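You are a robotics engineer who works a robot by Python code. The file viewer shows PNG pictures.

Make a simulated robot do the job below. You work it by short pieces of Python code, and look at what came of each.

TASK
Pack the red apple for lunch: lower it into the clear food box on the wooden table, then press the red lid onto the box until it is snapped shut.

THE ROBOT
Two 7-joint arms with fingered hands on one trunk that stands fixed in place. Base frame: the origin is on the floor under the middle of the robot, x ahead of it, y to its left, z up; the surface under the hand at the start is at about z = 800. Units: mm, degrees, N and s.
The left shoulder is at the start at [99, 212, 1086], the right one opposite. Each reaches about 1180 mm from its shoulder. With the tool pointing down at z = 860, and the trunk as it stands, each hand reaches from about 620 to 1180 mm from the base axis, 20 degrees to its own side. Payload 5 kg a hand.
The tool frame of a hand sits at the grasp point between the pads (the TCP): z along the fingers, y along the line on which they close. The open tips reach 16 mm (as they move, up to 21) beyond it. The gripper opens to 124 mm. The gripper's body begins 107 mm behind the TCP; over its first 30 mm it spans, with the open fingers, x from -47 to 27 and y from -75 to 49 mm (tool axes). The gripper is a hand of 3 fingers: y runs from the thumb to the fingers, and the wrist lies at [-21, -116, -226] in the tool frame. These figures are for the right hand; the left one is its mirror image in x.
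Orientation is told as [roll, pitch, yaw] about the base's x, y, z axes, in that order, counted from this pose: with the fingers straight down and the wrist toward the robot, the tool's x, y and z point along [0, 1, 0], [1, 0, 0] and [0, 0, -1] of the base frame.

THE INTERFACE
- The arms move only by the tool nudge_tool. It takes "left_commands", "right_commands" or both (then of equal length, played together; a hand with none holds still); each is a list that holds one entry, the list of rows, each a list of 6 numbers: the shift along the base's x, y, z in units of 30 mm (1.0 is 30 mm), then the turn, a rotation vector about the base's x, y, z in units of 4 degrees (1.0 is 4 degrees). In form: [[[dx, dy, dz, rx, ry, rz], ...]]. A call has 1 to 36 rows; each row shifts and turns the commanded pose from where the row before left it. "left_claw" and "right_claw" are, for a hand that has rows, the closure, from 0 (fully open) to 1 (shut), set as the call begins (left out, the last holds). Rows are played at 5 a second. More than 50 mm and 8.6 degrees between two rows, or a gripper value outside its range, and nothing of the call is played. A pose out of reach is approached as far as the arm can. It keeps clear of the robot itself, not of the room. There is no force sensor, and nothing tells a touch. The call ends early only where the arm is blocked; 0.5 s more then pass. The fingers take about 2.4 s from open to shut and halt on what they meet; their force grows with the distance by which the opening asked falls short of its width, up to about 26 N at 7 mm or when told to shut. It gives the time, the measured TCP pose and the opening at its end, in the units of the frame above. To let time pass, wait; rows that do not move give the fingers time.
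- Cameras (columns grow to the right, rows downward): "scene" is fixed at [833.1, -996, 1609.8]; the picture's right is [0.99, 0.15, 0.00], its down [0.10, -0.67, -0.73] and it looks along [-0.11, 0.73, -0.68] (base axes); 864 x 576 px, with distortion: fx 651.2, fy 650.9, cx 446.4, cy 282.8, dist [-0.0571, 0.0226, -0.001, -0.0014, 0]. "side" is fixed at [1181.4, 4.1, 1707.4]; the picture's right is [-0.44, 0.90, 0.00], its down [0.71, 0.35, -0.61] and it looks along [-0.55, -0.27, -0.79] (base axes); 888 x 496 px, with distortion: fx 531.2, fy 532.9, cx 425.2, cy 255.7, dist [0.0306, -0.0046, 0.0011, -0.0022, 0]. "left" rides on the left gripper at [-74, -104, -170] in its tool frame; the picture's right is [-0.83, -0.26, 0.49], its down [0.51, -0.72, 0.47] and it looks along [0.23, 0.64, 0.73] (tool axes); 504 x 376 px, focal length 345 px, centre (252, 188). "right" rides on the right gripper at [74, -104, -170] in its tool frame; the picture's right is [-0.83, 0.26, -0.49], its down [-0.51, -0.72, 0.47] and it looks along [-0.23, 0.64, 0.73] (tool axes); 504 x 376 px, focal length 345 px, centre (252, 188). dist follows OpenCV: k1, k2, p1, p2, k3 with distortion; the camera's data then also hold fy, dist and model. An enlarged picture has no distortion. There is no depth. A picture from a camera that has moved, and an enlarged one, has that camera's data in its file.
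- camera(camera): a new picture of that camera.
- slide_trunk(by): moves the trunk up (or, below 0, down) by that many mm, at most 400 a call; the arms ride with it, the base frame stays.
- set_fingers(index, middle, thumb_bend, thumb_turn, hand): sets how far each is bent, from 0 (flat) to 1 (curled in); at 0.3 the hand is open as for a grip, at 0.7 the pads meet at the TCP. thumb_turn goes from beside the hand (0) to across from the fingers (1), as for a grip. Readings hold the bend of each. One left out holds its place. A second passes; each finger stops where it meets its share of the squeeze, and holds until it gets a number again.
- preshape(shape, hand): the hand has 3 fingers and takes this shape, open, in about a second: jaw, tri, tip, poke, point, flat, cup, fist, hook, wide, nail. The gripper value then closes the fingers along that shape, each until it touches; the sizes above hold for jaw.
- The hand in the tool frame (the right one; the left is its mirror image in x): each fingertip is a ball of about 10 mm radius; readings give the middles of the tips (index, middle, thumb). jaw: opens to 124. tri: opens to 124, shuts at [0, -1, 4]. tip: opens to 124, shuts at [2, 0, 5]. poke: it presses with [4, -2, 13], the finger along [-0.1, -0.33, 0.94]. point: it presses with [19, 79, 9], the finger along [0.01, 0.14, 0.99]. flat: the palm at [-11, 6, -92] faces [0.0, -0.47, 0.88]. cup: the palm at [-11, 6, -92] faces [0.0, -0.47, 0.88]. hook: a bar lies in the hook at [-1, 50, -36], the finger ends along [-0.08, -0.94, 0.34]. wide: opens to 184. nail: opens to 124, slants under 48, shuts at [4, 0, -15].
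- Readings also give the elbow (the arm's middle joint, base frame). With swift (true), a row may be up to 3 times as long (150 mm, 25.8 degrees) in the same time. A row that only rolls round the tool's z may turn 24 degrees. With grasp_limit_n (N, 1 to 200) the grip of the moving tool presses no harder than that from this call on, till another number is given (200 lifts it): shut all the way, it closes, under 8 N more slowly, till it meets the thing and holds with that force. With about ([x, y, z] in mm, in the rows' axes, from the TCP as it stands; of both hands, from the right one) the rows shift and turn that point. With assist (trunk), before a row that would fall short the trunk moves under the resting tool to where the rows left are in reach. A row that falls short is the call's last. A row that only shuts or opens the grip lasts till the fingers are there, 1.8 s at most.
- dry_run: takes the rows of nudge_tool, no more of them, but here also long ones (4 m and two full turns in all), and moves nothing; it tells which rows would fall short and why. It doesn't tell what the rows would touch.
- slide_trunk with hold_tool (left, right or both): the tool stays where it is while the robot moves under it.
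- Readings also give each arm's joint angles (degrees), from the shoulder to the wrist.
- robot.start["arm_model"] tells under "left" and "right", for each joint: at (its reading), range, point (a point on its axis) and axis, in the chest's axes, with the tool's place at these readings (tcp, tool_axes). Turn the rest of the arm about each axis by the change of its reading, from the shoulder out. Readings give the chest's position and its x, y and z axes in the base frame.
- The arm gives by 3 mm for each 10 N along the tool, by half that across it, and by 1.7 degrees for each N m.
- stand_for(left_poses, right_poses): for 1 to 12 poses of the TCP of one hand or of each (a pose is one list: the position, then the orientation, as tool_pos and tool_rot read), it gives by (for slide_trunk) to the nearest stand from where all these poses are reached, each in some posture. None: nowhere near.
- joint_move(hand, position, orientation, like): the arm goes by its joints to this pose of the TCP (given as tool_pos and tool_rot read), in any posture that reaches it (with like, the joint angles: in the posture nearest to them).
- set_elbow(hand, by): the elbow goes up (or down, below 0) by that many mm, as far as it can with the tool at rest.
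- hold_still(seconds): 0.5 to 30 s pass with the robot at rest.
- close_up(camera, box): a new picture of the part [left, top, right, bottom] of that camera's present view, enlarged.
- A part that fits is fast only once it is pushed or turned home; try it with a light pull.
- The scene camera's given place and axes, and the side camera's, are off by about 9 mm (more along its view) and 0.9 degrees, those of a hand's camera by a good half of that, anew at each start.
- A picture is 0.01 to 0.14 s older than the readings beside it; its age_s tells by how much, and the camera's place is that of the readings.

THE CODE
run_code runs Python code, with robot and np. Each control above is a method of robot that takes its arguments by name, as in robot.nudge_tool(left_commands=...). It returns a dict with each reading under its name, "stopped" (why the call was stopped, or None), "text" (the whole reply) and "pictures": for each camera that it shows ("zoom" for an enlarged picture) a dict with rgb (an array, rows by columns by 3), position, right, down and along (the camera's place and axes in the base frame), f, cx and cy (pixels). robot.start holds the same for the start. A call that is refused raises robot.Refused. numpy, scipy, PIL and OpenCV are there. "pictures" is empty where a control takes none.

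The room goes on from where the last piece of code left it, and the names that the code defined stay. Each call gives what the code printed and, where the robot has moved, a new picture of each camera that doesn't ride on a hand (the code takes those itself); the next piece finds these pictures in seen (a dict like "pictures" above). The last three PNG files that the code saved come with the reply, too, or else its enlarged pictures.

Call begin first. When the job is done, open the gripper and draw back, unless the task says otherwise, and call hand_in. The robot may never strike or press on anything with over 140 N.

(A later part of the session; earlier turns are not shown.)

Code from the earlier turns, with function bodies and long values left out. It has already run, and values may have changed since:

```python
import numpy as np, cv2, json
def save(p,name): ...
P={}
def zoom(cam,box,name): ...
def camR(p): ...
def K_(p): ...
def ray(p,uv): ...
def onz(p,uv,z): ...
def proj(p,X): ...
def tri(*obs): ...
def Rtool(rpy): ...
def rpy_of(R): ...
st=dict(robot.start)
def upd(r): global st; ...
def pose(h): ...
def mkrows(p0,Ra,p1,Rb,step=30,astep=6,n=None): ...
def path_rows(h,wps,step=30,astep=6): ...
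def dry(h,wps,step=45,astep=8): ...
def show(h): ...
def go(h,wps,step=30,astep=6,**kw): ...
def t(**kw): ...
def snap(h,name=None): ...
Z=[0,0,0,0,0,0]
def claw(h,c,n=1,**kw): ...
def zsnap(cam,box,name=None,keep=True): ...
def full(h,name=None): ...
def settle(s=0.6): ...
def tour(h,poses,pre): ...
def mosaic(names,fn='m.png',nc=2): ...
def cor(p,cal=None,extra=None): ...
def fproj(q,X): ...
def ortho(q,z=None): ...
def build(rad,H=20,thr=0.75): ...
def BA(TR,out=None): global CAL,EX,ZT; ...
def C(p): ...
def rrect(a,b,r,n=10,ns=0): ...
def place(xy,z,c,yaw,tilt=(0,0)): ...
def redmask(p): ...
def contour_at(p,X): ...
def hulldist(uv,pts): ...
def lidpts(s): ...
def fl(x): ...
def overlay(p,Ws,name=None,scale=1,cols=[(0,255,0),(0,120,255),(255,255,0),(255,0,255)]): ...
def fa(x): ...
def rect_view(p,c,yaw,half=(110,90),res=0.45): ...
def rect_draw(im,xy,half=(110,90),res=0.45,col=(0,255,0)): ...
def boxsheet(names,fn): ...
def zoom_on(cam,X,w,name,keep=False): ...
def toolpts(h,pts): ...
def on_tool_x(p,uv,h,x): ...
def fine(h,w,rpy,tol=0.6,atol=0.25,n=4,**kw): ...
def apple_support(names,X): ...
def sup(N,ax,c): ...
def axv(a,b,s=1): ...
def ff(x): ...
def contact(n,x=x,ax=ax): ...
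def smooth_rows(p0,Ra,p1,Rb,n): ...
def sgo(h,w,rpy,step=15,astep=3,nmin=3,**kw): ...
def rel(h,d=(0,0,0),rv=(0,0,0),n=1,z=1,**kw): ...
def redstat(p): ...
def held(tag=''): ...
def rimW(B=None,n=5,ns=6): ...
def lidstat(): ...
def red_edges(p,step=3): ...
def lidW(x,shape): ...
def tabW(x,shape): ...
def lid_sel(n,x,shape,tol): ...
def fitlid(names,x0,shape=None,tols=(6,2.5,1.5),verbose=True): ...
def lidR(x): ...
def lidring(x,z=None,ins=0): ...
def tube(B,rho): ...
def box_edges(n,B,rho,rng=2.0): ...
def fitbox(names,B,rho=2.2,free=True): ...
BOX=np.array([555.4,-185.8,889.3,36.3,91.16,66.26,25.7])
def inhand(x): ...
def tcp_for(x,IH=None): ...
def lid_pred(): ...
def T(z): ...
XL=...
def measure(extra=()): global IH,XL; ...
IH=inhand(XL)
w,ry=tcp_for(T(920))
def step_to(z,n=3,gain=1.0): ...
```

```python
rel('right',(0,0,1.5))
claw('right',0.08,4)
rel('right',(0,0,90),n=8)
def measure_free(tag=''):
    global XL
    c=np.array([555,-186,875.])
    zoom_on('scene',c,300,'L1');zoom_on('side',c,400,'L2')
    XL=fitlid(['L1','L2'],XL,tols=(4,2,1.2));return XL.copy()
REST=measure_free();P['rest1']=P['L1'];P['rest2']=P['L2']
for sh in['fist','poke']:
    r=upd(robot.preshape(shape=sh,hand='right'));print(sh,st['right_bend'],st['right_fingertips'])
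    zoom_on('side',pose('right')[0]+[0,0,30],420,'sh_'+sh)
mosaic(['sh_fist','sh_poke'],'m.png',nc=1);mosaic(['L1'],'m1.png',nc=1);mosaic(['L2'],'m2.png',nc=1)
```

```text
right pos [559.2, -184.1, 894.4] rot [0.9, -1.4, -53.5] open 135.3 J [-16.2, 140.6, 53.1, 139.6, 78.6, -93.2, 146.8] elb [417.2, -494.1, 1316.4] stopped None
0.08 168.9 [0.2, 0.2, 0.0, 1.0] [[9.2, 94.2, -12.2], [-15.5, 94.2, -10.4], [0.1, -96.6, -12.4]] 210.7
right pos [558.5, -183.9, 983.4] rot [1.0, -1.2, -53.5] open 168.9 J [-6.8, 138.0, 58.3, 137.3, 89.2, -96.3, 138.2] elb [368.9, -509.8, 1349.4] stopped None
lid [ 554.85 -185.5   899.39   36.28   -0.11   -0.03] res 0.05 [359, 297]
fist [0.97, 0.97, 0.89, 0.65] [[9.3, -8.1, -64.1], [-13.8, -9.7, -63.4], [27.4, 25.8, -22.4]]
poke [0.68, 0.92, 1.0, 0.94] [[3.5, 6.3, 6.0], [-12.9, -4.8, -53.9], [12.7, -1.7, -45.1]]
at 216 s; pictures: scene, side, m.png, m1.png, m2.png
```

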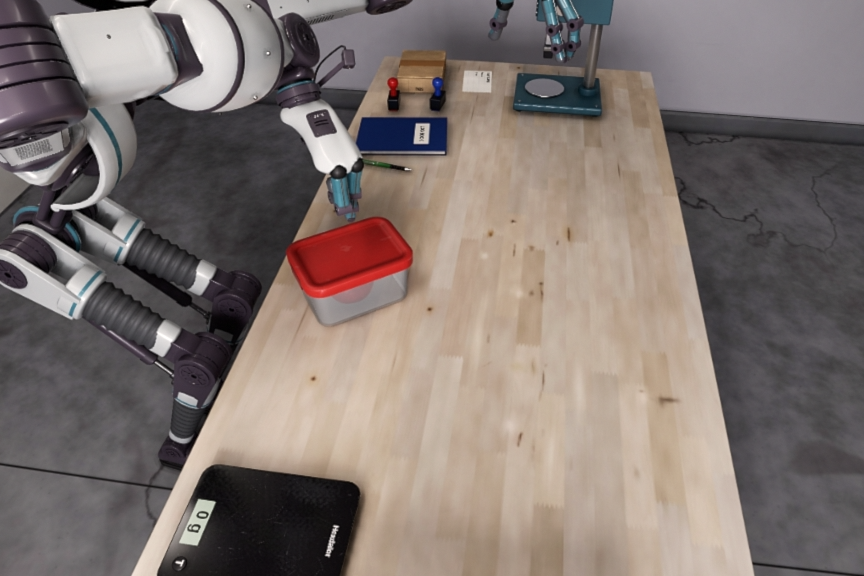

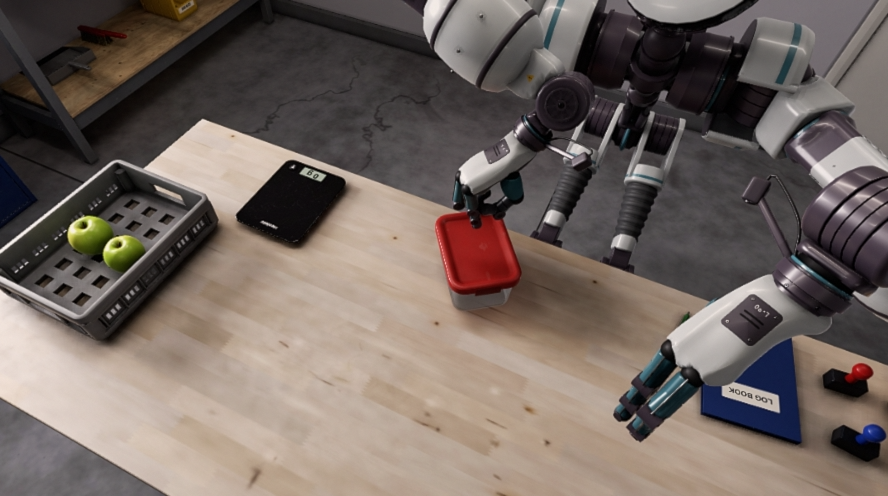

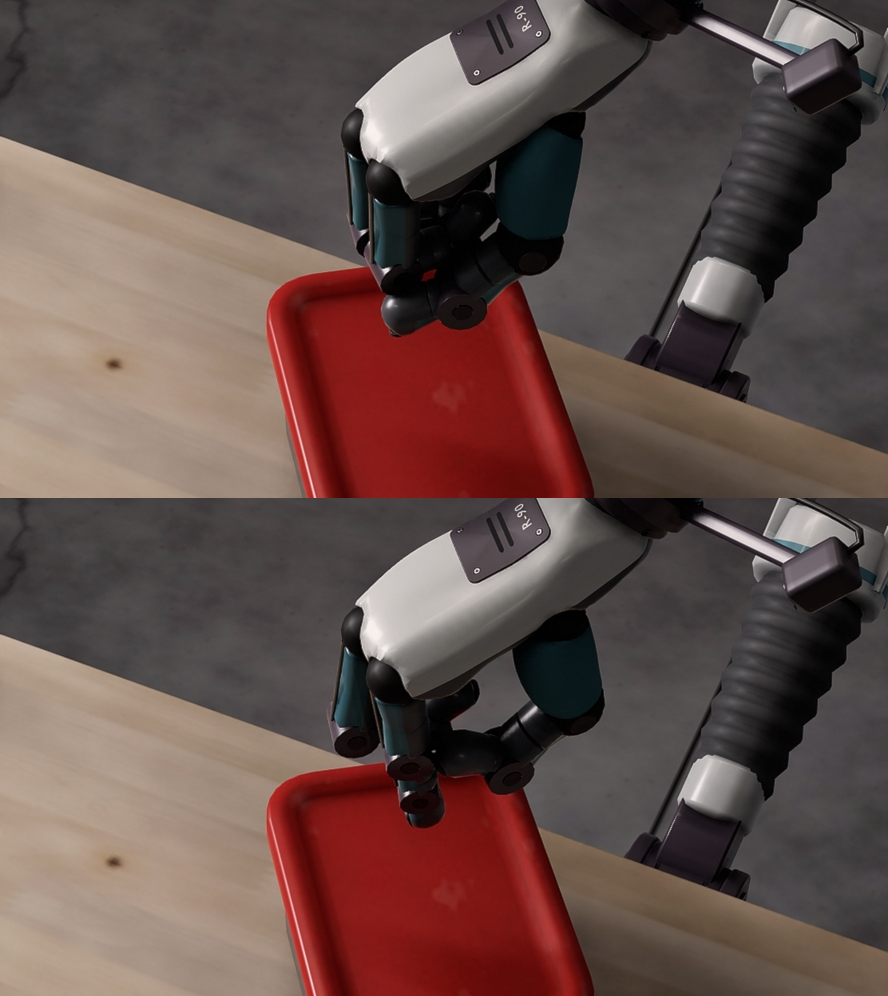

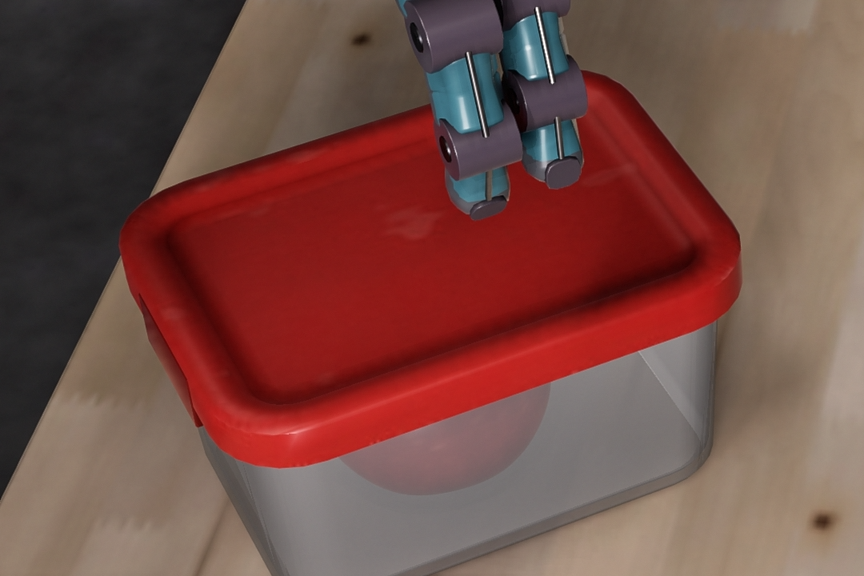

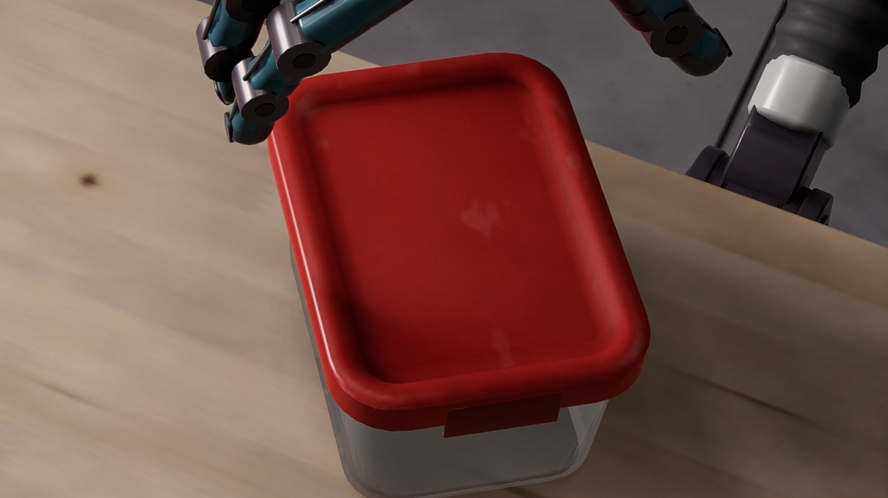

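```python
rpyP=[0,0,-35];RP=Rtool(rpyP);cp=np.array([555.0,-185.6,0])-RP@np.array([4,3,0])
r=dry('right',[(cp+[0,0,960],rpyP),(cp+[0,0,880],rpyP)])
sgo('right',cp+[0,0,960],rpyP,step=10,astep=3);sgo('right',cp+[0,0,918],rpyP,step=8);fine('right',cp+[0,0,917],rpyP,tol=1.2,n=2)
zc=pose('right')[0][2]
for i in range(8):
    r=upd(robot.nudge_tool(right_commands=[[[0,0,-1.5/30,0,0,0]]*2+[Z]]));zc-=3
    print('cmd',round(zc,1),'pos',st['right_tool_pos'],st['right_tool_rot'],'give',round(st['right_tool_pos'][2]-zc,1),st['right_fingertips'][0],r['stopped']);measure_free()
    if r['stopped'] or st['right_tool_pos'][2]-zc>12: break
```

```text
5 every row is in reach
right fingertips at the last pose, as now bent (base frame): [[558.0, -188.0, 875.0], [540.0, -195.0, 935.0], [556.0, -175.0, 926.0]]
right pos [550.8, -186.9, 961.0] rot [-0.4, -0.2, -35.1] open 0.1 J [-7.4, 131.8, 57.2, 142.4, 79.7, -89.6, 122.3] elb [347.6, -545.8, 1319.5] stopped None
right pos [550.9, -187.3, 917.7] rot [0.1, 0.2, -35.3] open 0.1 J [-11.4, 132.2, 54.7, 143.7, 74.3, -88.2, 126.1] elb [366.1, -547.8, 1301.4] stopped None
right pos [550.3, -189.6, 917.3] rot [0.0, 0.2, -35.2] open 0.1 J [-11.2, 132.0, 54.5, 143.7, 74.2, -88.1, 125.9] elb [364.4, -549.8, 1301.0] stopped None
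cmd 914.3 pos [550.3, -189.5, 911.5] [0.2, 0.2, -35.2] give -2.8 [3.4, 0.5, 3.4] None
lid [ 554.84 -185.52  899.39   36.29   -0.14   -0.02] res 0.06 [357, 281]
cmd 911.3 pos [550.7, -190.8, 912.1] [0.2, 0.2, -35.2] give 0.8 [3.4, 0.5, 3.4] None
lid [ 554.85 -185.52  899.39   36.3    -0.14   -0.02] res 0.06 [356, 280]
cmd 908.3 pos [551.2, -190.2, 910.2] [0.2, 0.2, -35.2] give 1.9 [3.4, 0.5, 3.4] None
lid [ 554.85 -185.52  899.39   36.3    -0.14   -0.02] res 0.06 [355, 279]
cmd 905.3 pos [551.3, -190.3, 909.7] [0.1, 0.0, -35.2] give 4.4 [4.2, 1.1, 4.0] None
lid [ 554.85 -185.45  899.35   36.3    -0.14   -0.02] res 0.06 [356, 279]
cmd 902.3 pos [551.3, -190.3, 910.9] [0.5, -0.2, -35.3] give 8.6 [4.6, 0.1, 4.1] None
lid [ 554.87 -185.33  899.32   36.3    -0.14   -0.02] res 0.06 [356, 280]
cmd 899.3 pos [550.8, -189.8, 910.7] [0.5, -0.3, -35.3] give 11.4 [4.6, 0.1, 4.1] None
lid [ 554.95 -185.26  899.32   36.3    -0.14   -0.02] res 0.06 [356, 279]
cmd 896.3 pos [551.1, -188.2, 909.6] [0.5, -0.4, -35.3] give 13.3 [4.6, 0.1, 4.1] None
lid [ 554.95 -185.19  899.31   36.29   -0.14   -0.02] res 0.06 [356, 280]
at 227 s; pictures: scene, side, L1.png, L2.png
```

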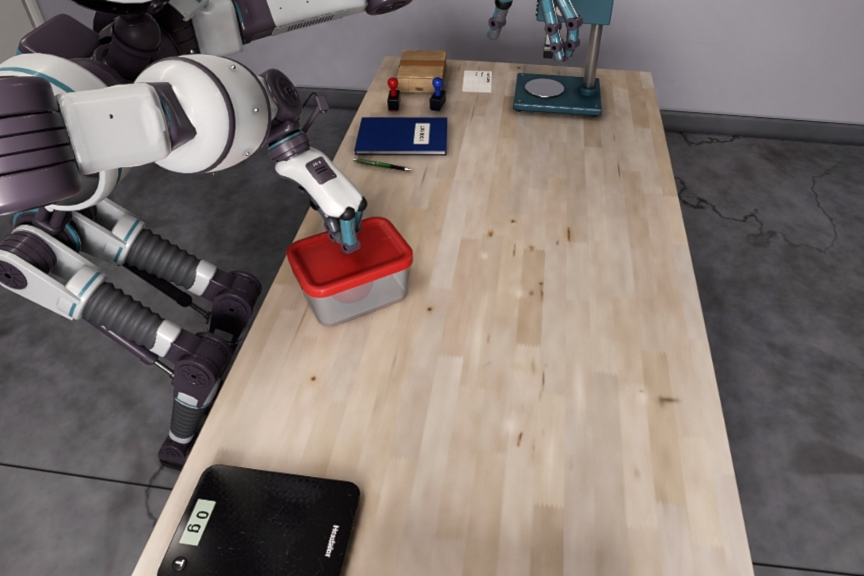

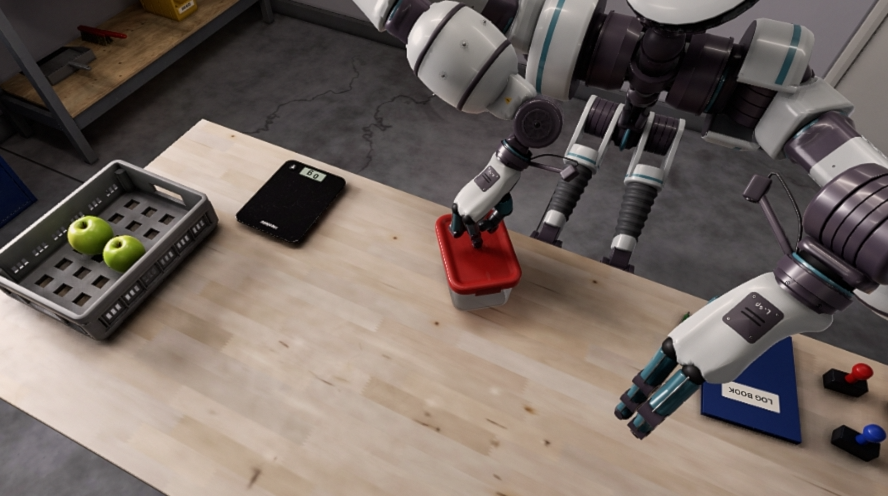

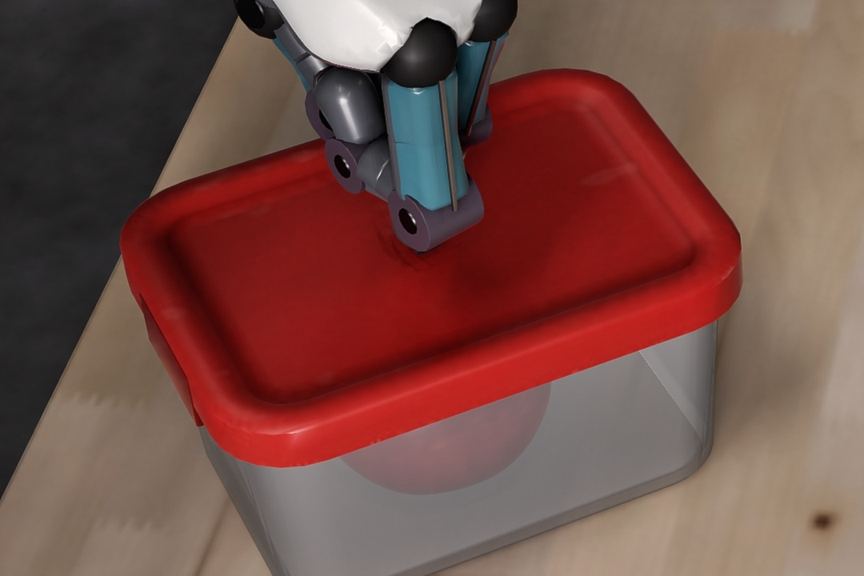

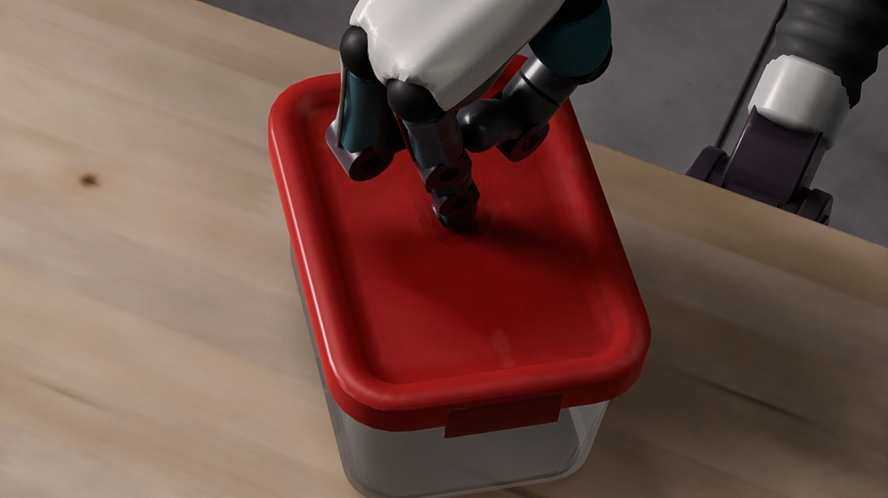

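```python
rel('right',(0,0,25),n=5);settle();show('right');measure_free()
```

```text
right pos [549.8, -188.8, 923.3] rot [-0.1, 0.3, -35.1] open 0.1 J [-10.9, 132.0, 55.1, 143.5, 75.2, -88.5, 125.3] elb [361.5, -547.3, 1303.0] stopped None
right pos [549.8, -188.8, 922.9] rot [-0.1, 0.3, -35.2] open 0.1 J [-10.9, 132.0, 55.1, 143.5, 75.2, -88.5, 125.3] elb [361.5, -547.3, 1303.0] stopped None
lid [ 554.93 -185.26  899.38   36.29   -0.14   -0.02] res 0.06 [358, 283]
at 229 s; pictures: scene, side, L1.png, L2.png
```

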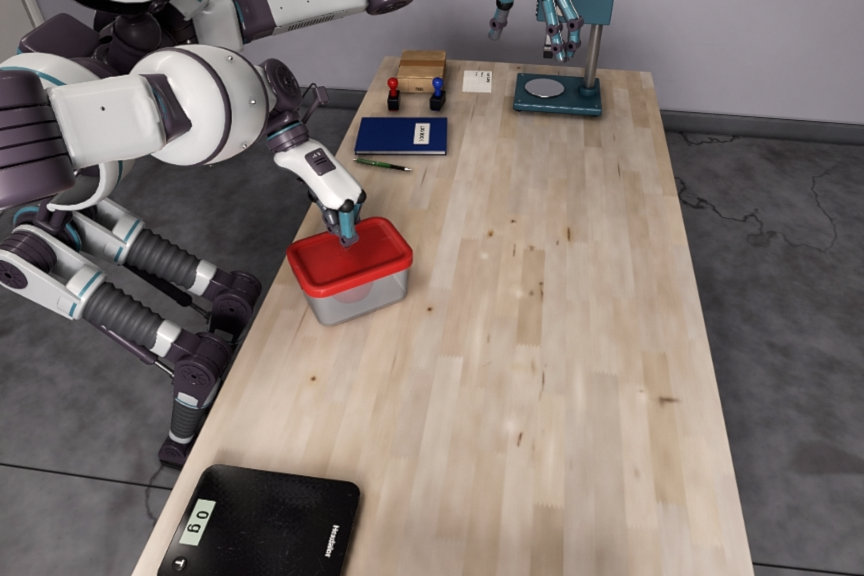

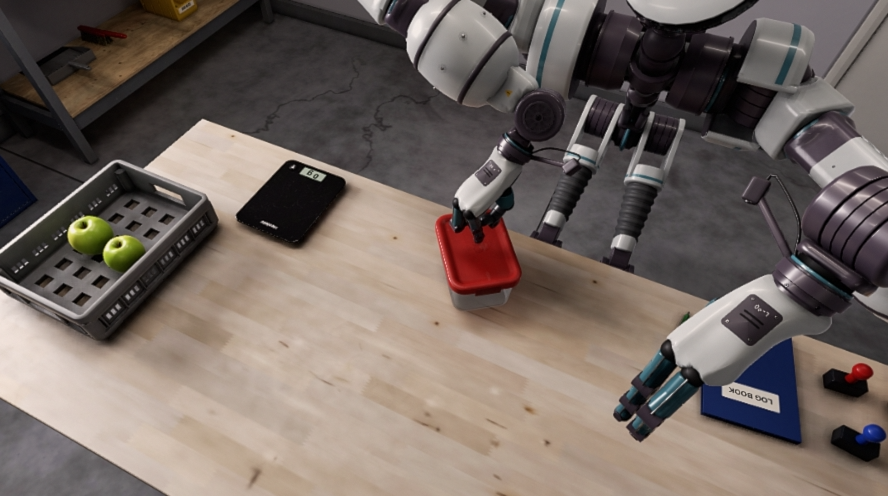

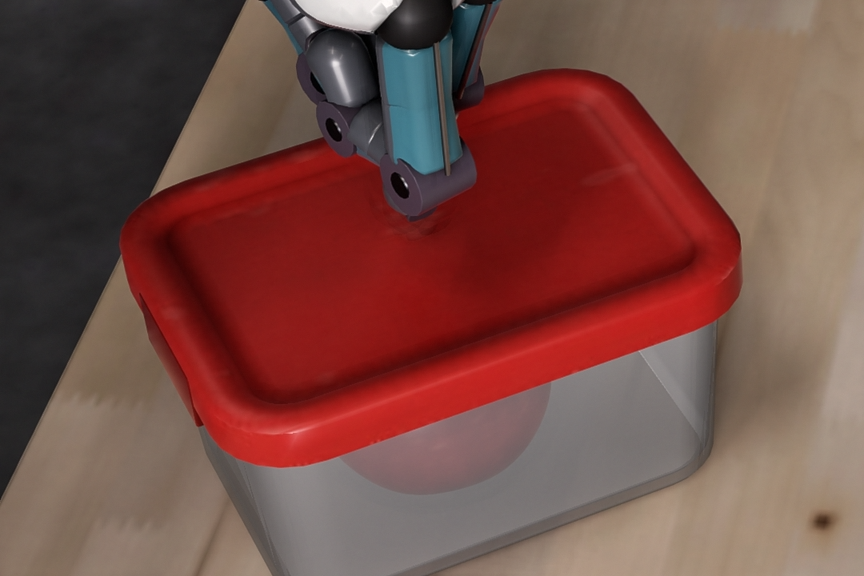

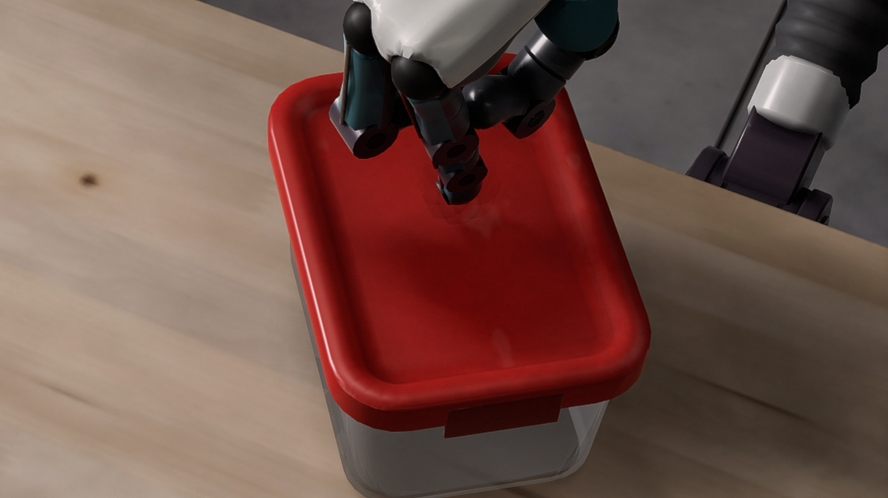

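```python
rpyG=[-1.0,-0.3,-53.7];RG=Rtool(rpyG);gp=np.array([555.0,-185.4,0])+2.5*RG[:,0]*[1,1,0]
sgo('right',gp+[0,0,970],rpyG,step=10,astep=3)
upd(robot.preshape(shape='wide',hand='right'));claw('right',0.1,3)
sgo('right',gp+[0,0,915],rpyG,step=8);sgo('right',gp+[0,0,890],rpyG,step=5);fine('right',gp+[0,0,890],rpyG,tol=1.3,n=2)
claw('right',0.19,3);claw('right',1.0,8,grasp_limit_n=14);show('right');measure_free()
cb=np.array([555,-186,850.])
zoom_on('scene',cb,300,'q1');zoom_on('side',cb,420,'q2')
rel('right',(0,0,8),n=4);settle();measure_free()
zoom_on('scene',cb,300,'q3');zoom_on('side',cb,420,'q4')
mosaic(['q1','q3'],'m1.png');mosaic(['q2','q4'],'m2.png');overlay('q3',[place(rrect(82,57,20,n=5,ns=6)[0],0,[555.4,-185.8,800.5],36.3)],'m3.png')
```

```text
right pos [558.3, -183.8, 970.9] rot [-1.1, -0.3, -53.6] open 0.1 J [-8.3, 138.6, 58.3, 136.8, 89.8, -96.6, 137.7] elb [378.7, -506.2, 1342.3] stopped None
0.1 166.2 [0.21, 0.21, 0.0, 1.0] [[9.0, 90.7, -9.8], [-15.5, 93.2, -9.8], [-0.3, -93.8, -11.7]] 233.2
right pos [558.0, -185.2, 914.7] rot [-1.2, -0.3, -53.6] open 166.2 J [-13.2, 139.8, 54.8, 138.5, 83.8, -94.3, 142.5] elb [405.3, -498.4, 1322.9] stopped None
right pos [556.2, -183.5, 889.7] rot [-0.7, -0.5, -53.5] open 166.2 J [-15.8, 140.5, 53.7, 139.2, 80.6, -93.6, 145.3] elb [417.1, -491.9, 1308.3] stopped None
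right pos [556.2, -183.7, 891.2] rot [-1.0, 0.1, -53.5] open 166.2 J [-15.7, 140.1, 53.8, 139.0, 81.1, -93.3, 144.6] elb [416.6, -495.6, 1309.4] stopped None
0.19 149.7 [0.26, 0.25, 0.0, 1.0] [[8.1, 83.7, -3.6], [-14.6, 84.1, -3.4], [0.3, -83.7, -5.2]] 239.0
1.0 139.0 [0.28, 0.27, 0.38, 0.97] [[9.4, 78.8, -1.2], [-15.5, 77.8, 1.7], [-0.1, -76.9, -1.1]] 241.2
right pos [555.9, -183.5, 892.0] rot [-0.9, 0.1, -53.5] open 139.0 J [-15.6, 140.1, 53.9, 139.0, 81.2, -93.4, 144.6] elb [416.6, -495.6, 1309.4] stopped None
lid [ 554.56 -184.71  899.33   36.32   -0.15   -0.03] res 0.08 [310, 178]
right pos [552.9, -184.8, 896.4] rot [-0.9, 0.1, -53.5] open 138.3 J [-14.9, 140.0, 54.2, 139.1, 82.0, -93.5, 144.3] elb [412.1, -499.4, 1314.7] stopped None
lid [ 553.37 -184.27  904.11   36.34    0.19   -0.59] res 0.08 [315, 176]
at 243 s; pictures: scene, side, m1.png, m2.png, m3.png
```

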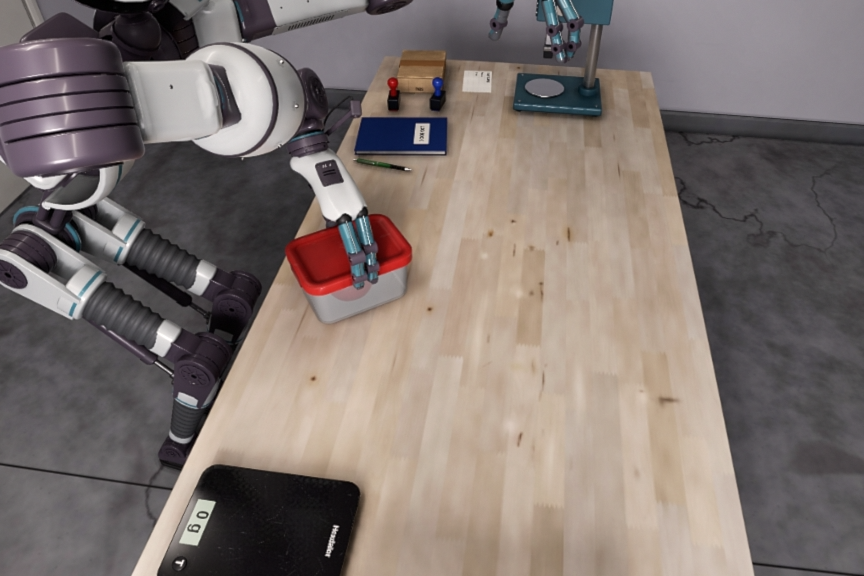

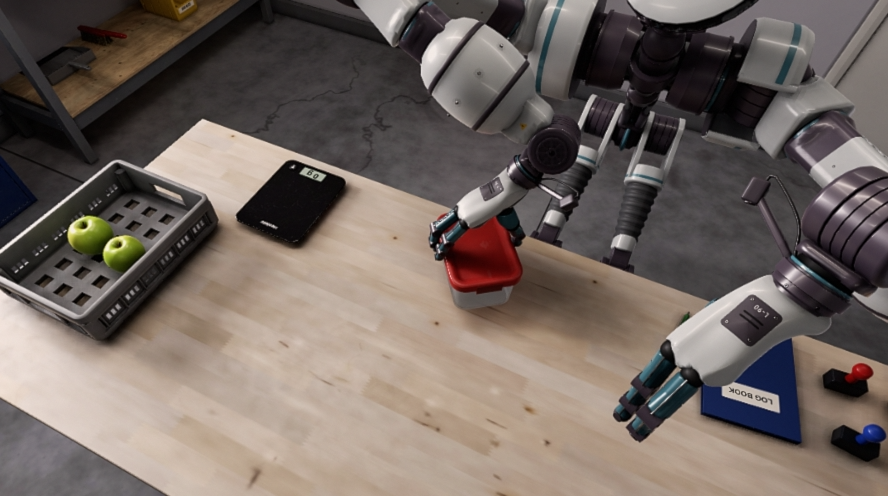

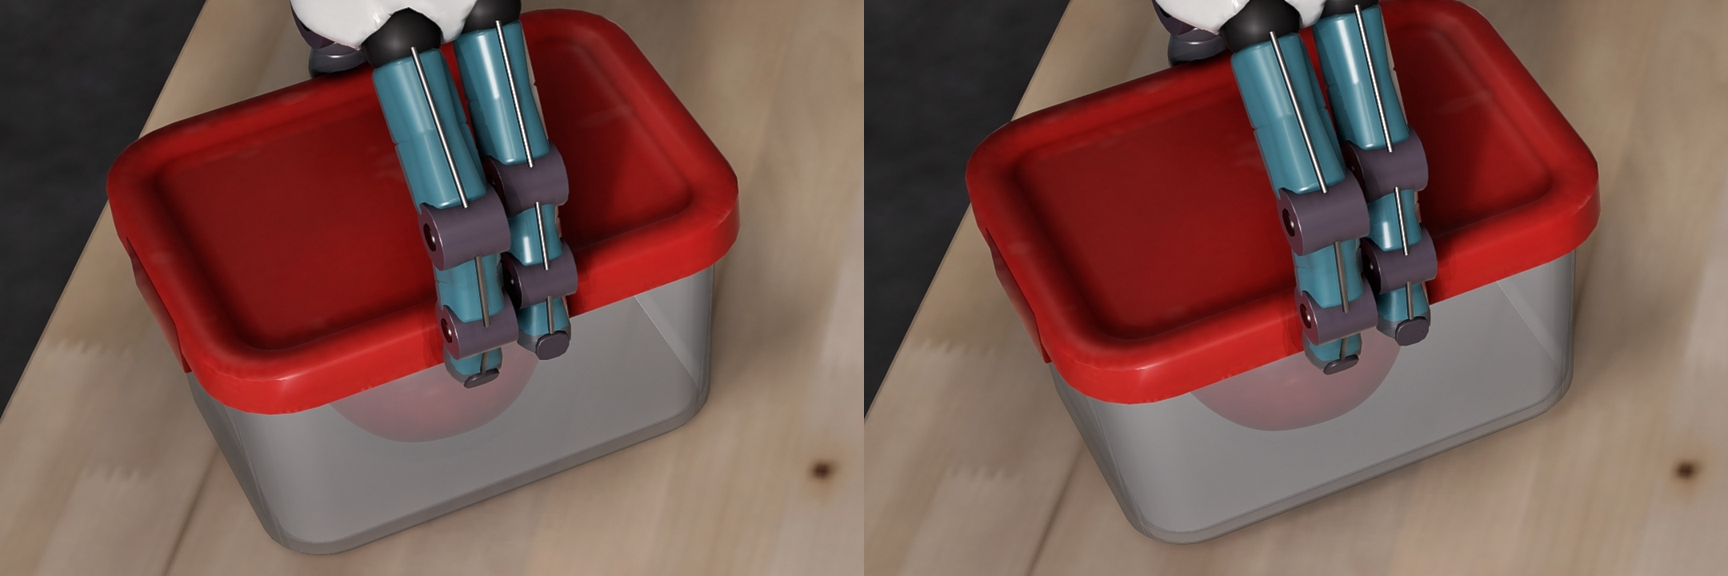

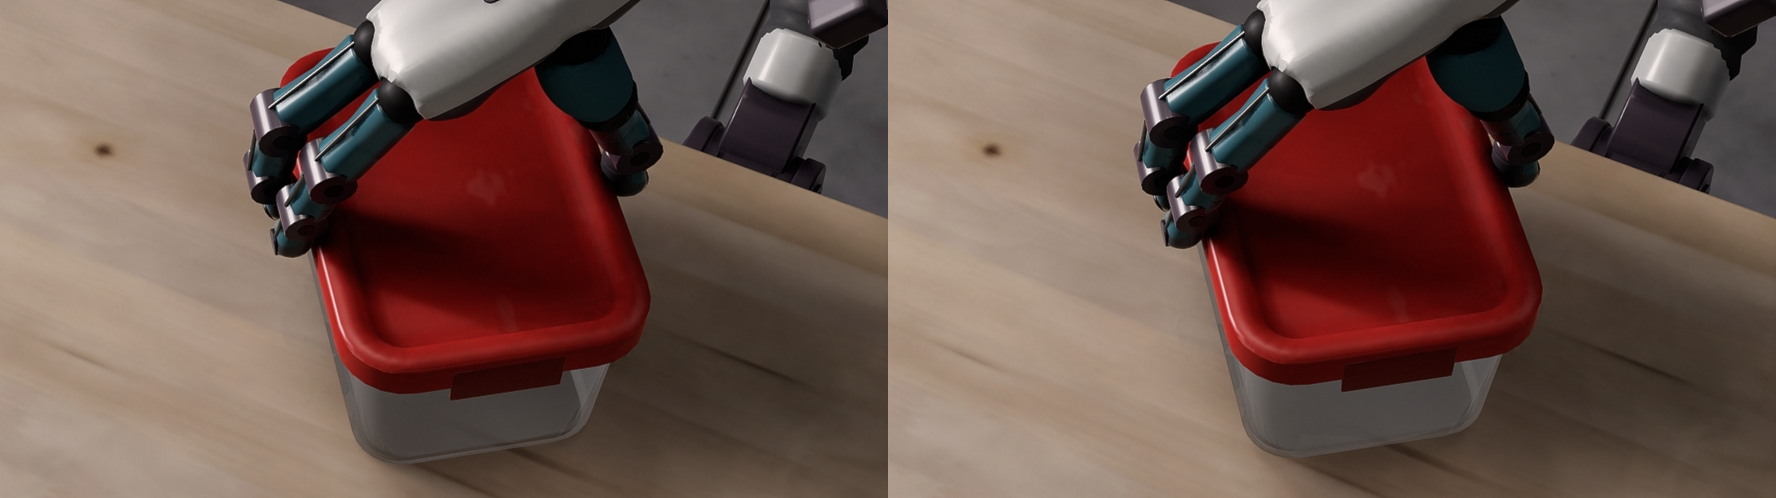

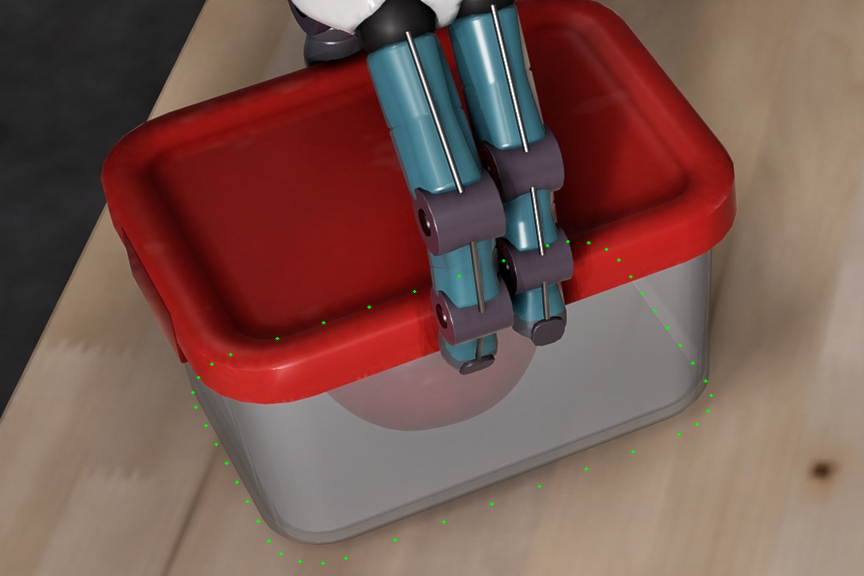

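```python
rel('right',(1,-0.5,-8),n=5);settle();measure_free()
claw('right',0.08,4);rel('right',(0,0,80),n=8);measure_free()
upd(robot.preshape(shape='poke',hand='right'))
def press(s,over):
    a=np.radians(XL[3]);c=np.r_[XL[:2]+s*np.array([np.cos(a),np.sin(a)]),0]-RP@np.array([4,1,0])*[1,1,0]
    r=robot.dry_run(right_commands=[path_rows('right',[(c+[0,0,940],rpyP),(c+[0,0,888],rpyP)],45,8)])
    if 'every row' not in r['text']: print(r['text'][:400]);return
    sgo('right',c+[0,0,940],rpyP,step=10,astep=3);sgo('right',c+[0,0,917],rpyP,step=6);settle(0.5)
    z=pose('right')[0][2];d=z-910.3+over
    r=rel('right',(0,0,-d),n=int(d/2),z=3);print('give',round(st['right_tool_pos'][2]-(z-d),1),st['right_fingertips'][0]);measure_free()
    rel('right',(0,0,d+20),n=6);measure_free()
rpyP=[0,0,-45];RP=Rtool(rpyP)
press(0,19)
```

```text
right pos [555.1, -183.8, 891.4] rot [-0.9, 0.1, -53.5] open 138.3 J [-15.3, 140.0, 53.7, 139.2, 81.3, -93.2, 144.6] elb [411.8, -494.3, 1308.0] stopped None
lid [ 553.56 -185.12  899.32   36.34   -0.14   -0.04] res 0.08 [314, 180]
0.08 169.6 [0.2, 0.2, 0.0, 1.0] [[8.2, 93.2, -12.0], [-15.2, 94.8, -10.9], [0.3, -96.2, -13.3]] 247.1
right pos [557.0, -184.3, 969.8] rot [-1.0, 0.2, -53.5] open 169.6 J [-8.3, 138.0, 58.2, 137.0, 89.7, -96.3, 137.5] elb [373.7, -508.6, 1340.2] stopped None
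lid [ 553.69 -185.17  899.38   36.3    -0.12   -0.02] res 0.05 [363, 281]
right pos [550.5, -186.4, 940.3] rot [-0.2, -0.1, -45.2] open 0.2 J [-10.2, 135.4, 56.5, 141.2, 81.6, -92.7, 133.8] elb [374.6, -526.0, 1323.3] stopped None
right pos [550.0, -186.9, 918.8] rot [-0.1, -0.1, -45.2] open 0.2 J [-11.7, 135.7, 55.4, 141.9, 79.5, -92.2, 135.6] elb [386.1, -526.3, 1309.7] stopped None
right pos [550.2, -188.9, 908.5] rot [1.4, -1.1, -45.1] open 0.2 J [-12.6, 135.7, 54.1, 142.6, 76.3, -91.4, 137.4] elb [384.7, -524.6, 1308.6] stopped None
give 17.2 [5.8, -0.3, 2.8]
lid [ 553.71 -184.86  899.29   36.33   -0.14   -0.02] res 0.06 [359, 278]
right pos [549.8, -188.5, 937.6] rot [0.3, 0.1, -44.9] open 0.2 J [-10.2, 134.9, 56.3, 141.6, 81.1, -92.3, 133.7] elb [370.8, -529.7, 1319.8] stopped None
lid [ 553.68 -184.95  899.38   36.32   -0.14   -0.02] res 0.06 [377, 286]
at 260 s; pictures: scene, side, L1.png, L2.png
```

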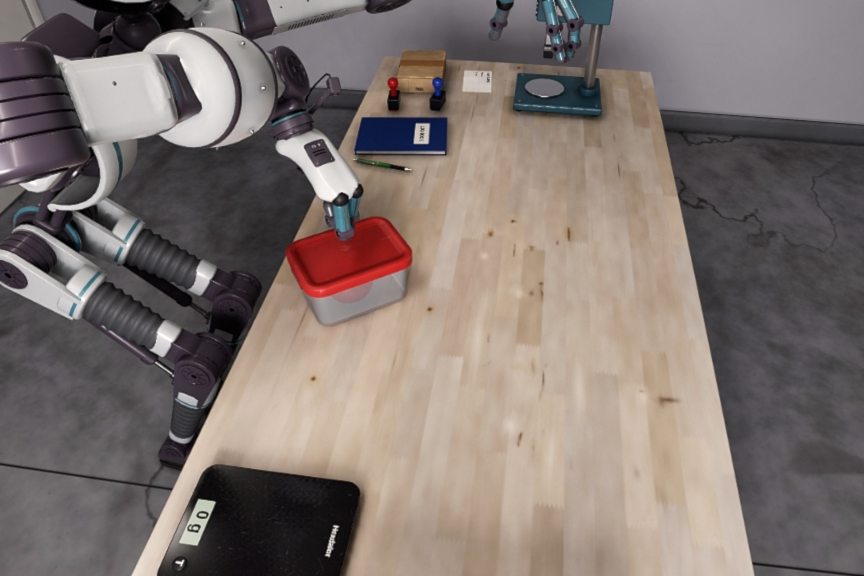

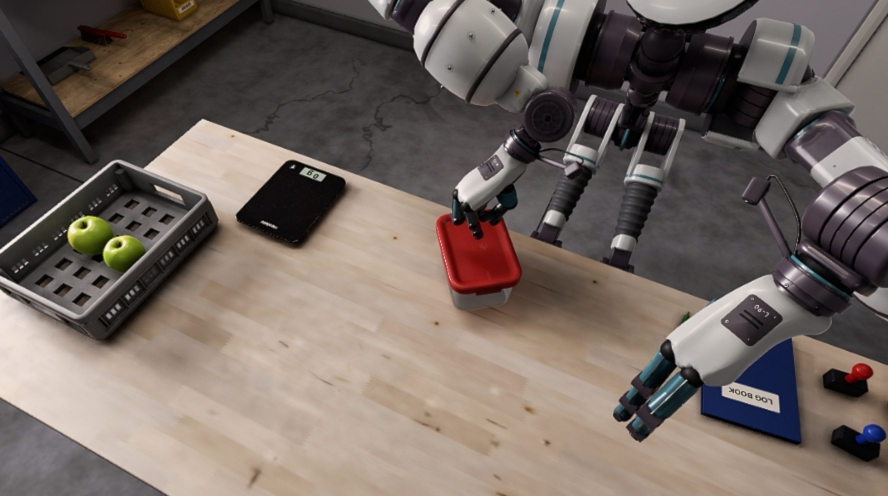

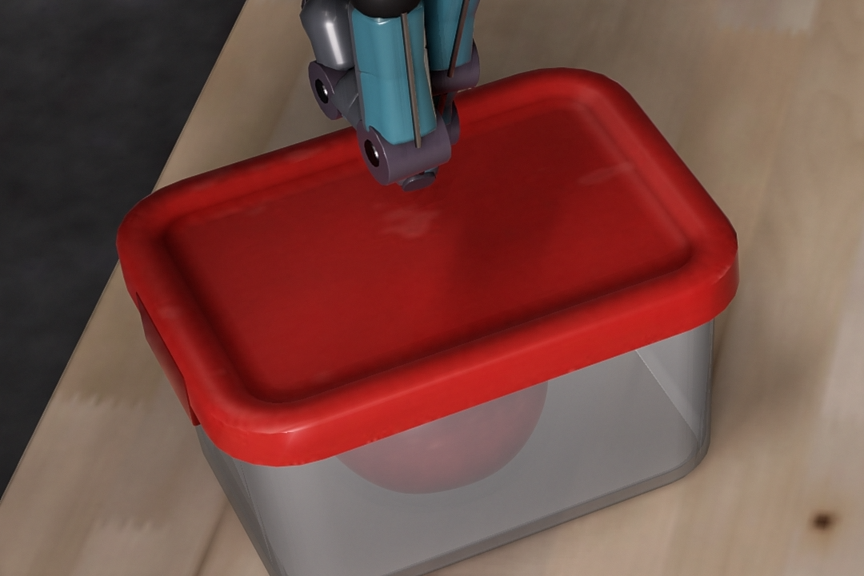

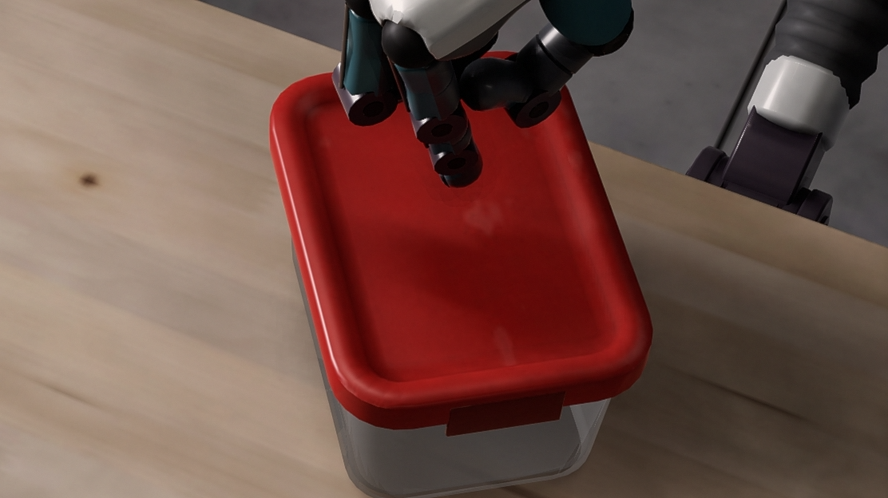

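```python
press(50,12)
press(-50,12)
p,_=pose('right')
sgo('right',[p[0],p[1],1010],rpyP,step=12)
upd(robot.preshape(shape='jaw',hand='right'));claw('right',0.0,2,grasp_limit_n=200)
wps=[([600,-480,1060],[0,0,-10]),([570,-600,1080],[0,0,0])]
r=dry('right',wps)
if 'every row' in r['text']: go('right',wps,step=25,astep=4)
settle(2);measure_free()
zoom_on('scene',cb,300,'q3');zoom_on('side',cb,420,'q4');zoom_on('side',[560,-640,820],400,'q5')
```

```text
right pos [590.3, -155.9, 942.1] rot [0.2, 0.1, -44.8] open 0.2 J [-12.8, 140.3, 57.8, 135.0, 82.0, -91.1, 132.8] elb [402.5, -493.2, 1327.5] stopped None
right pos [589.6, -157.8, 914.3] rot [0.0, -0.3, -45.3] open 0.2 J [-15.2, 141.0, 56.3, 135.5, 78.9, -90.7, 135.4] elb [413.7, -490.4, 1316.4] stopped None
right pos [591.4, -156.9, 909.7] rot [0.3, -0.9, -45.5] open 0.2 J [-18.4, 140.0, 59.2, 135.6, 77.2, -93.4, 135.6] elb [424.9, -496.2, 1294.7] stopped None
give 11.4 [4.7, 0.0, 4.1]
lid [ 553.91 -184.66  899.38   36.38   -0.14    0.03] res 0.04 [356, 237]
right pos [592.6, -158.5, 937.7] rot [-0.2, -0.1, -45.3] open 0.2 J [-16.3, 139.1, 61.0, 134.8, 80.6, -94.4, 132.7] elb [411.0, -502.7, 1305.6] stopped None
lid [ 553.87 -184.75  899.43   36.38   -0.13   -0.  ] res 0.04 [377, 256]
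right hand would fall short: row 3, 4 (row 3: joint 4 at its end (1 is at the shoulder); short by 30.0 mm and 0.0 degrees; the last pose is in reach with the trunk moved by 150.0 mm; with assist the robot looks for a place from which the rows are in reach)
right fingertips at the last pose, as now bent (base frame): [[512.0, -214.0, 882.0], [496.0, -223.0, 943.0], [511.0, -208.0, 936.0]]
right pos [589.3, -159.4, 1007.5] rot [-0.1, -0.2, -45.0] open 0.2 J [-10.0, 137.9, 64.7, 132.5, 87.9, -96.8, 126.5] elb [380.7, -506.8, 1337.3] stopped None
0.0 118.6 [0.3, 0.3, 0.33, 0.97] [[8.9, 70.8, 4.3], [-15.4, 71.7, 5.1], [-0.2, -71.6, 1.2]] 270.1
11 every row is in reach
right fingertips at the last pose, as now bent (base frame): [[643.0, -591.0, 1076.0], [644.0, -614.0, 1075.0], [500.0, -599.0, 1079.0]]
right pos [571.4, -599.7, 1079.6] rot [0.7, -0.1, 0.0] open 118.6 J [6.9, 82.5, 63.9, 110.1, 86.8, -88.5, 13.7] elb [98.6, -688.8, 1053.5] stopped None
lid [ 553.87 -184.77  899.44   36.34   -0.12   -0.01] res 0.05 [410, 314]
at 277 s; pictures: scene, side, q3.png, q4.png, q5.png
```

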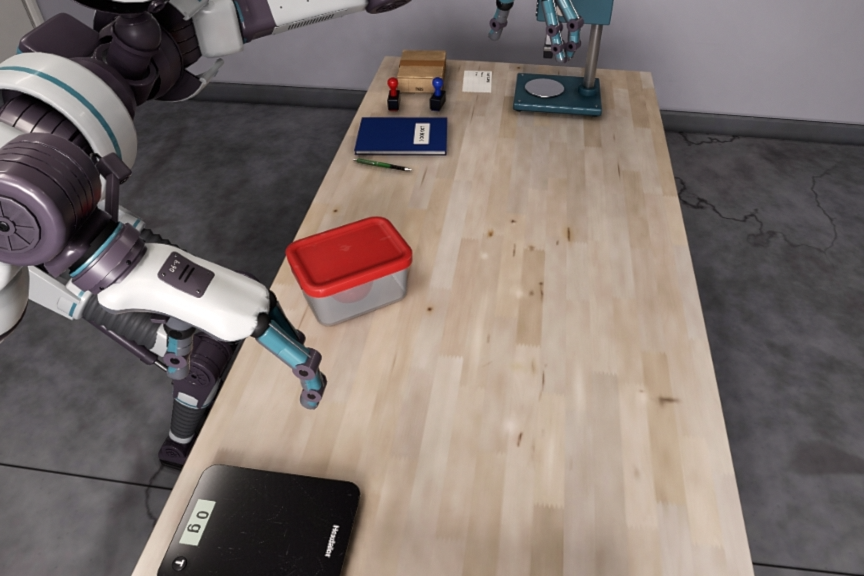

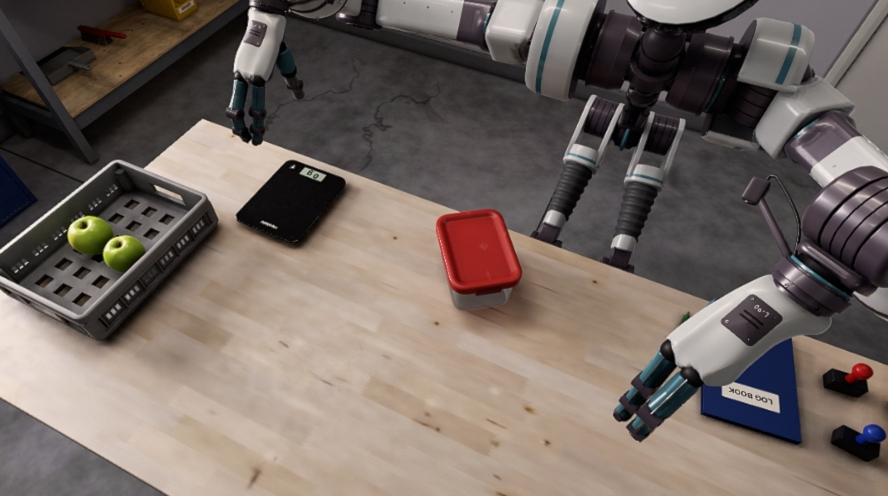

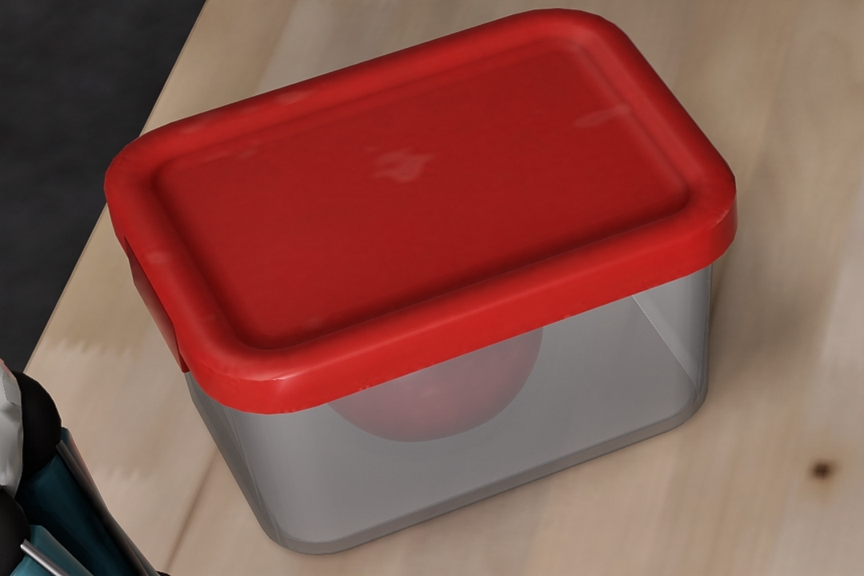

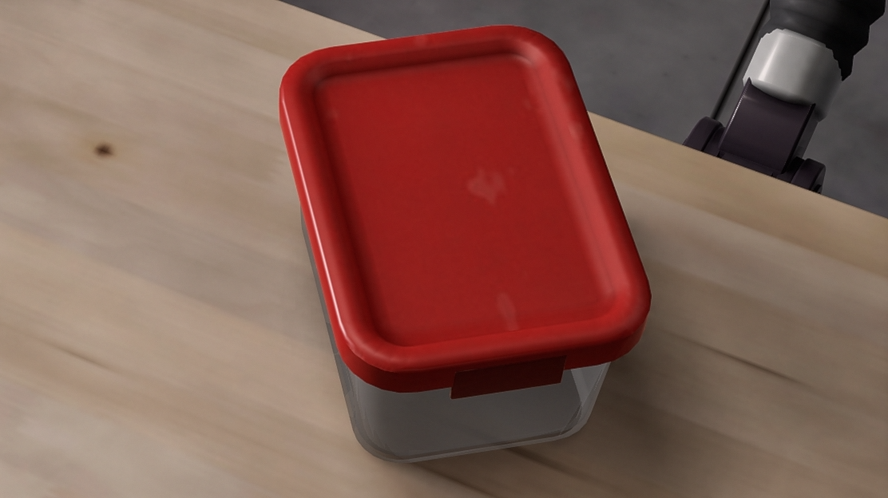

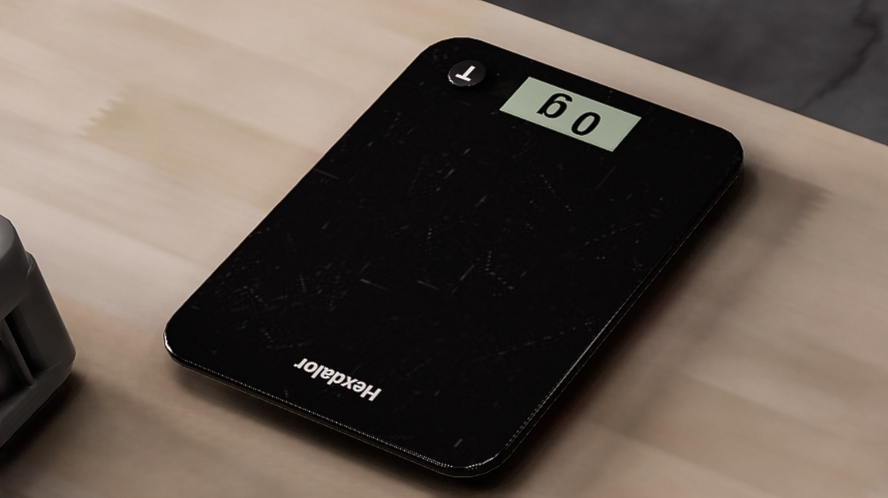

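Request:
hand_in()

```text
Handed in.
```

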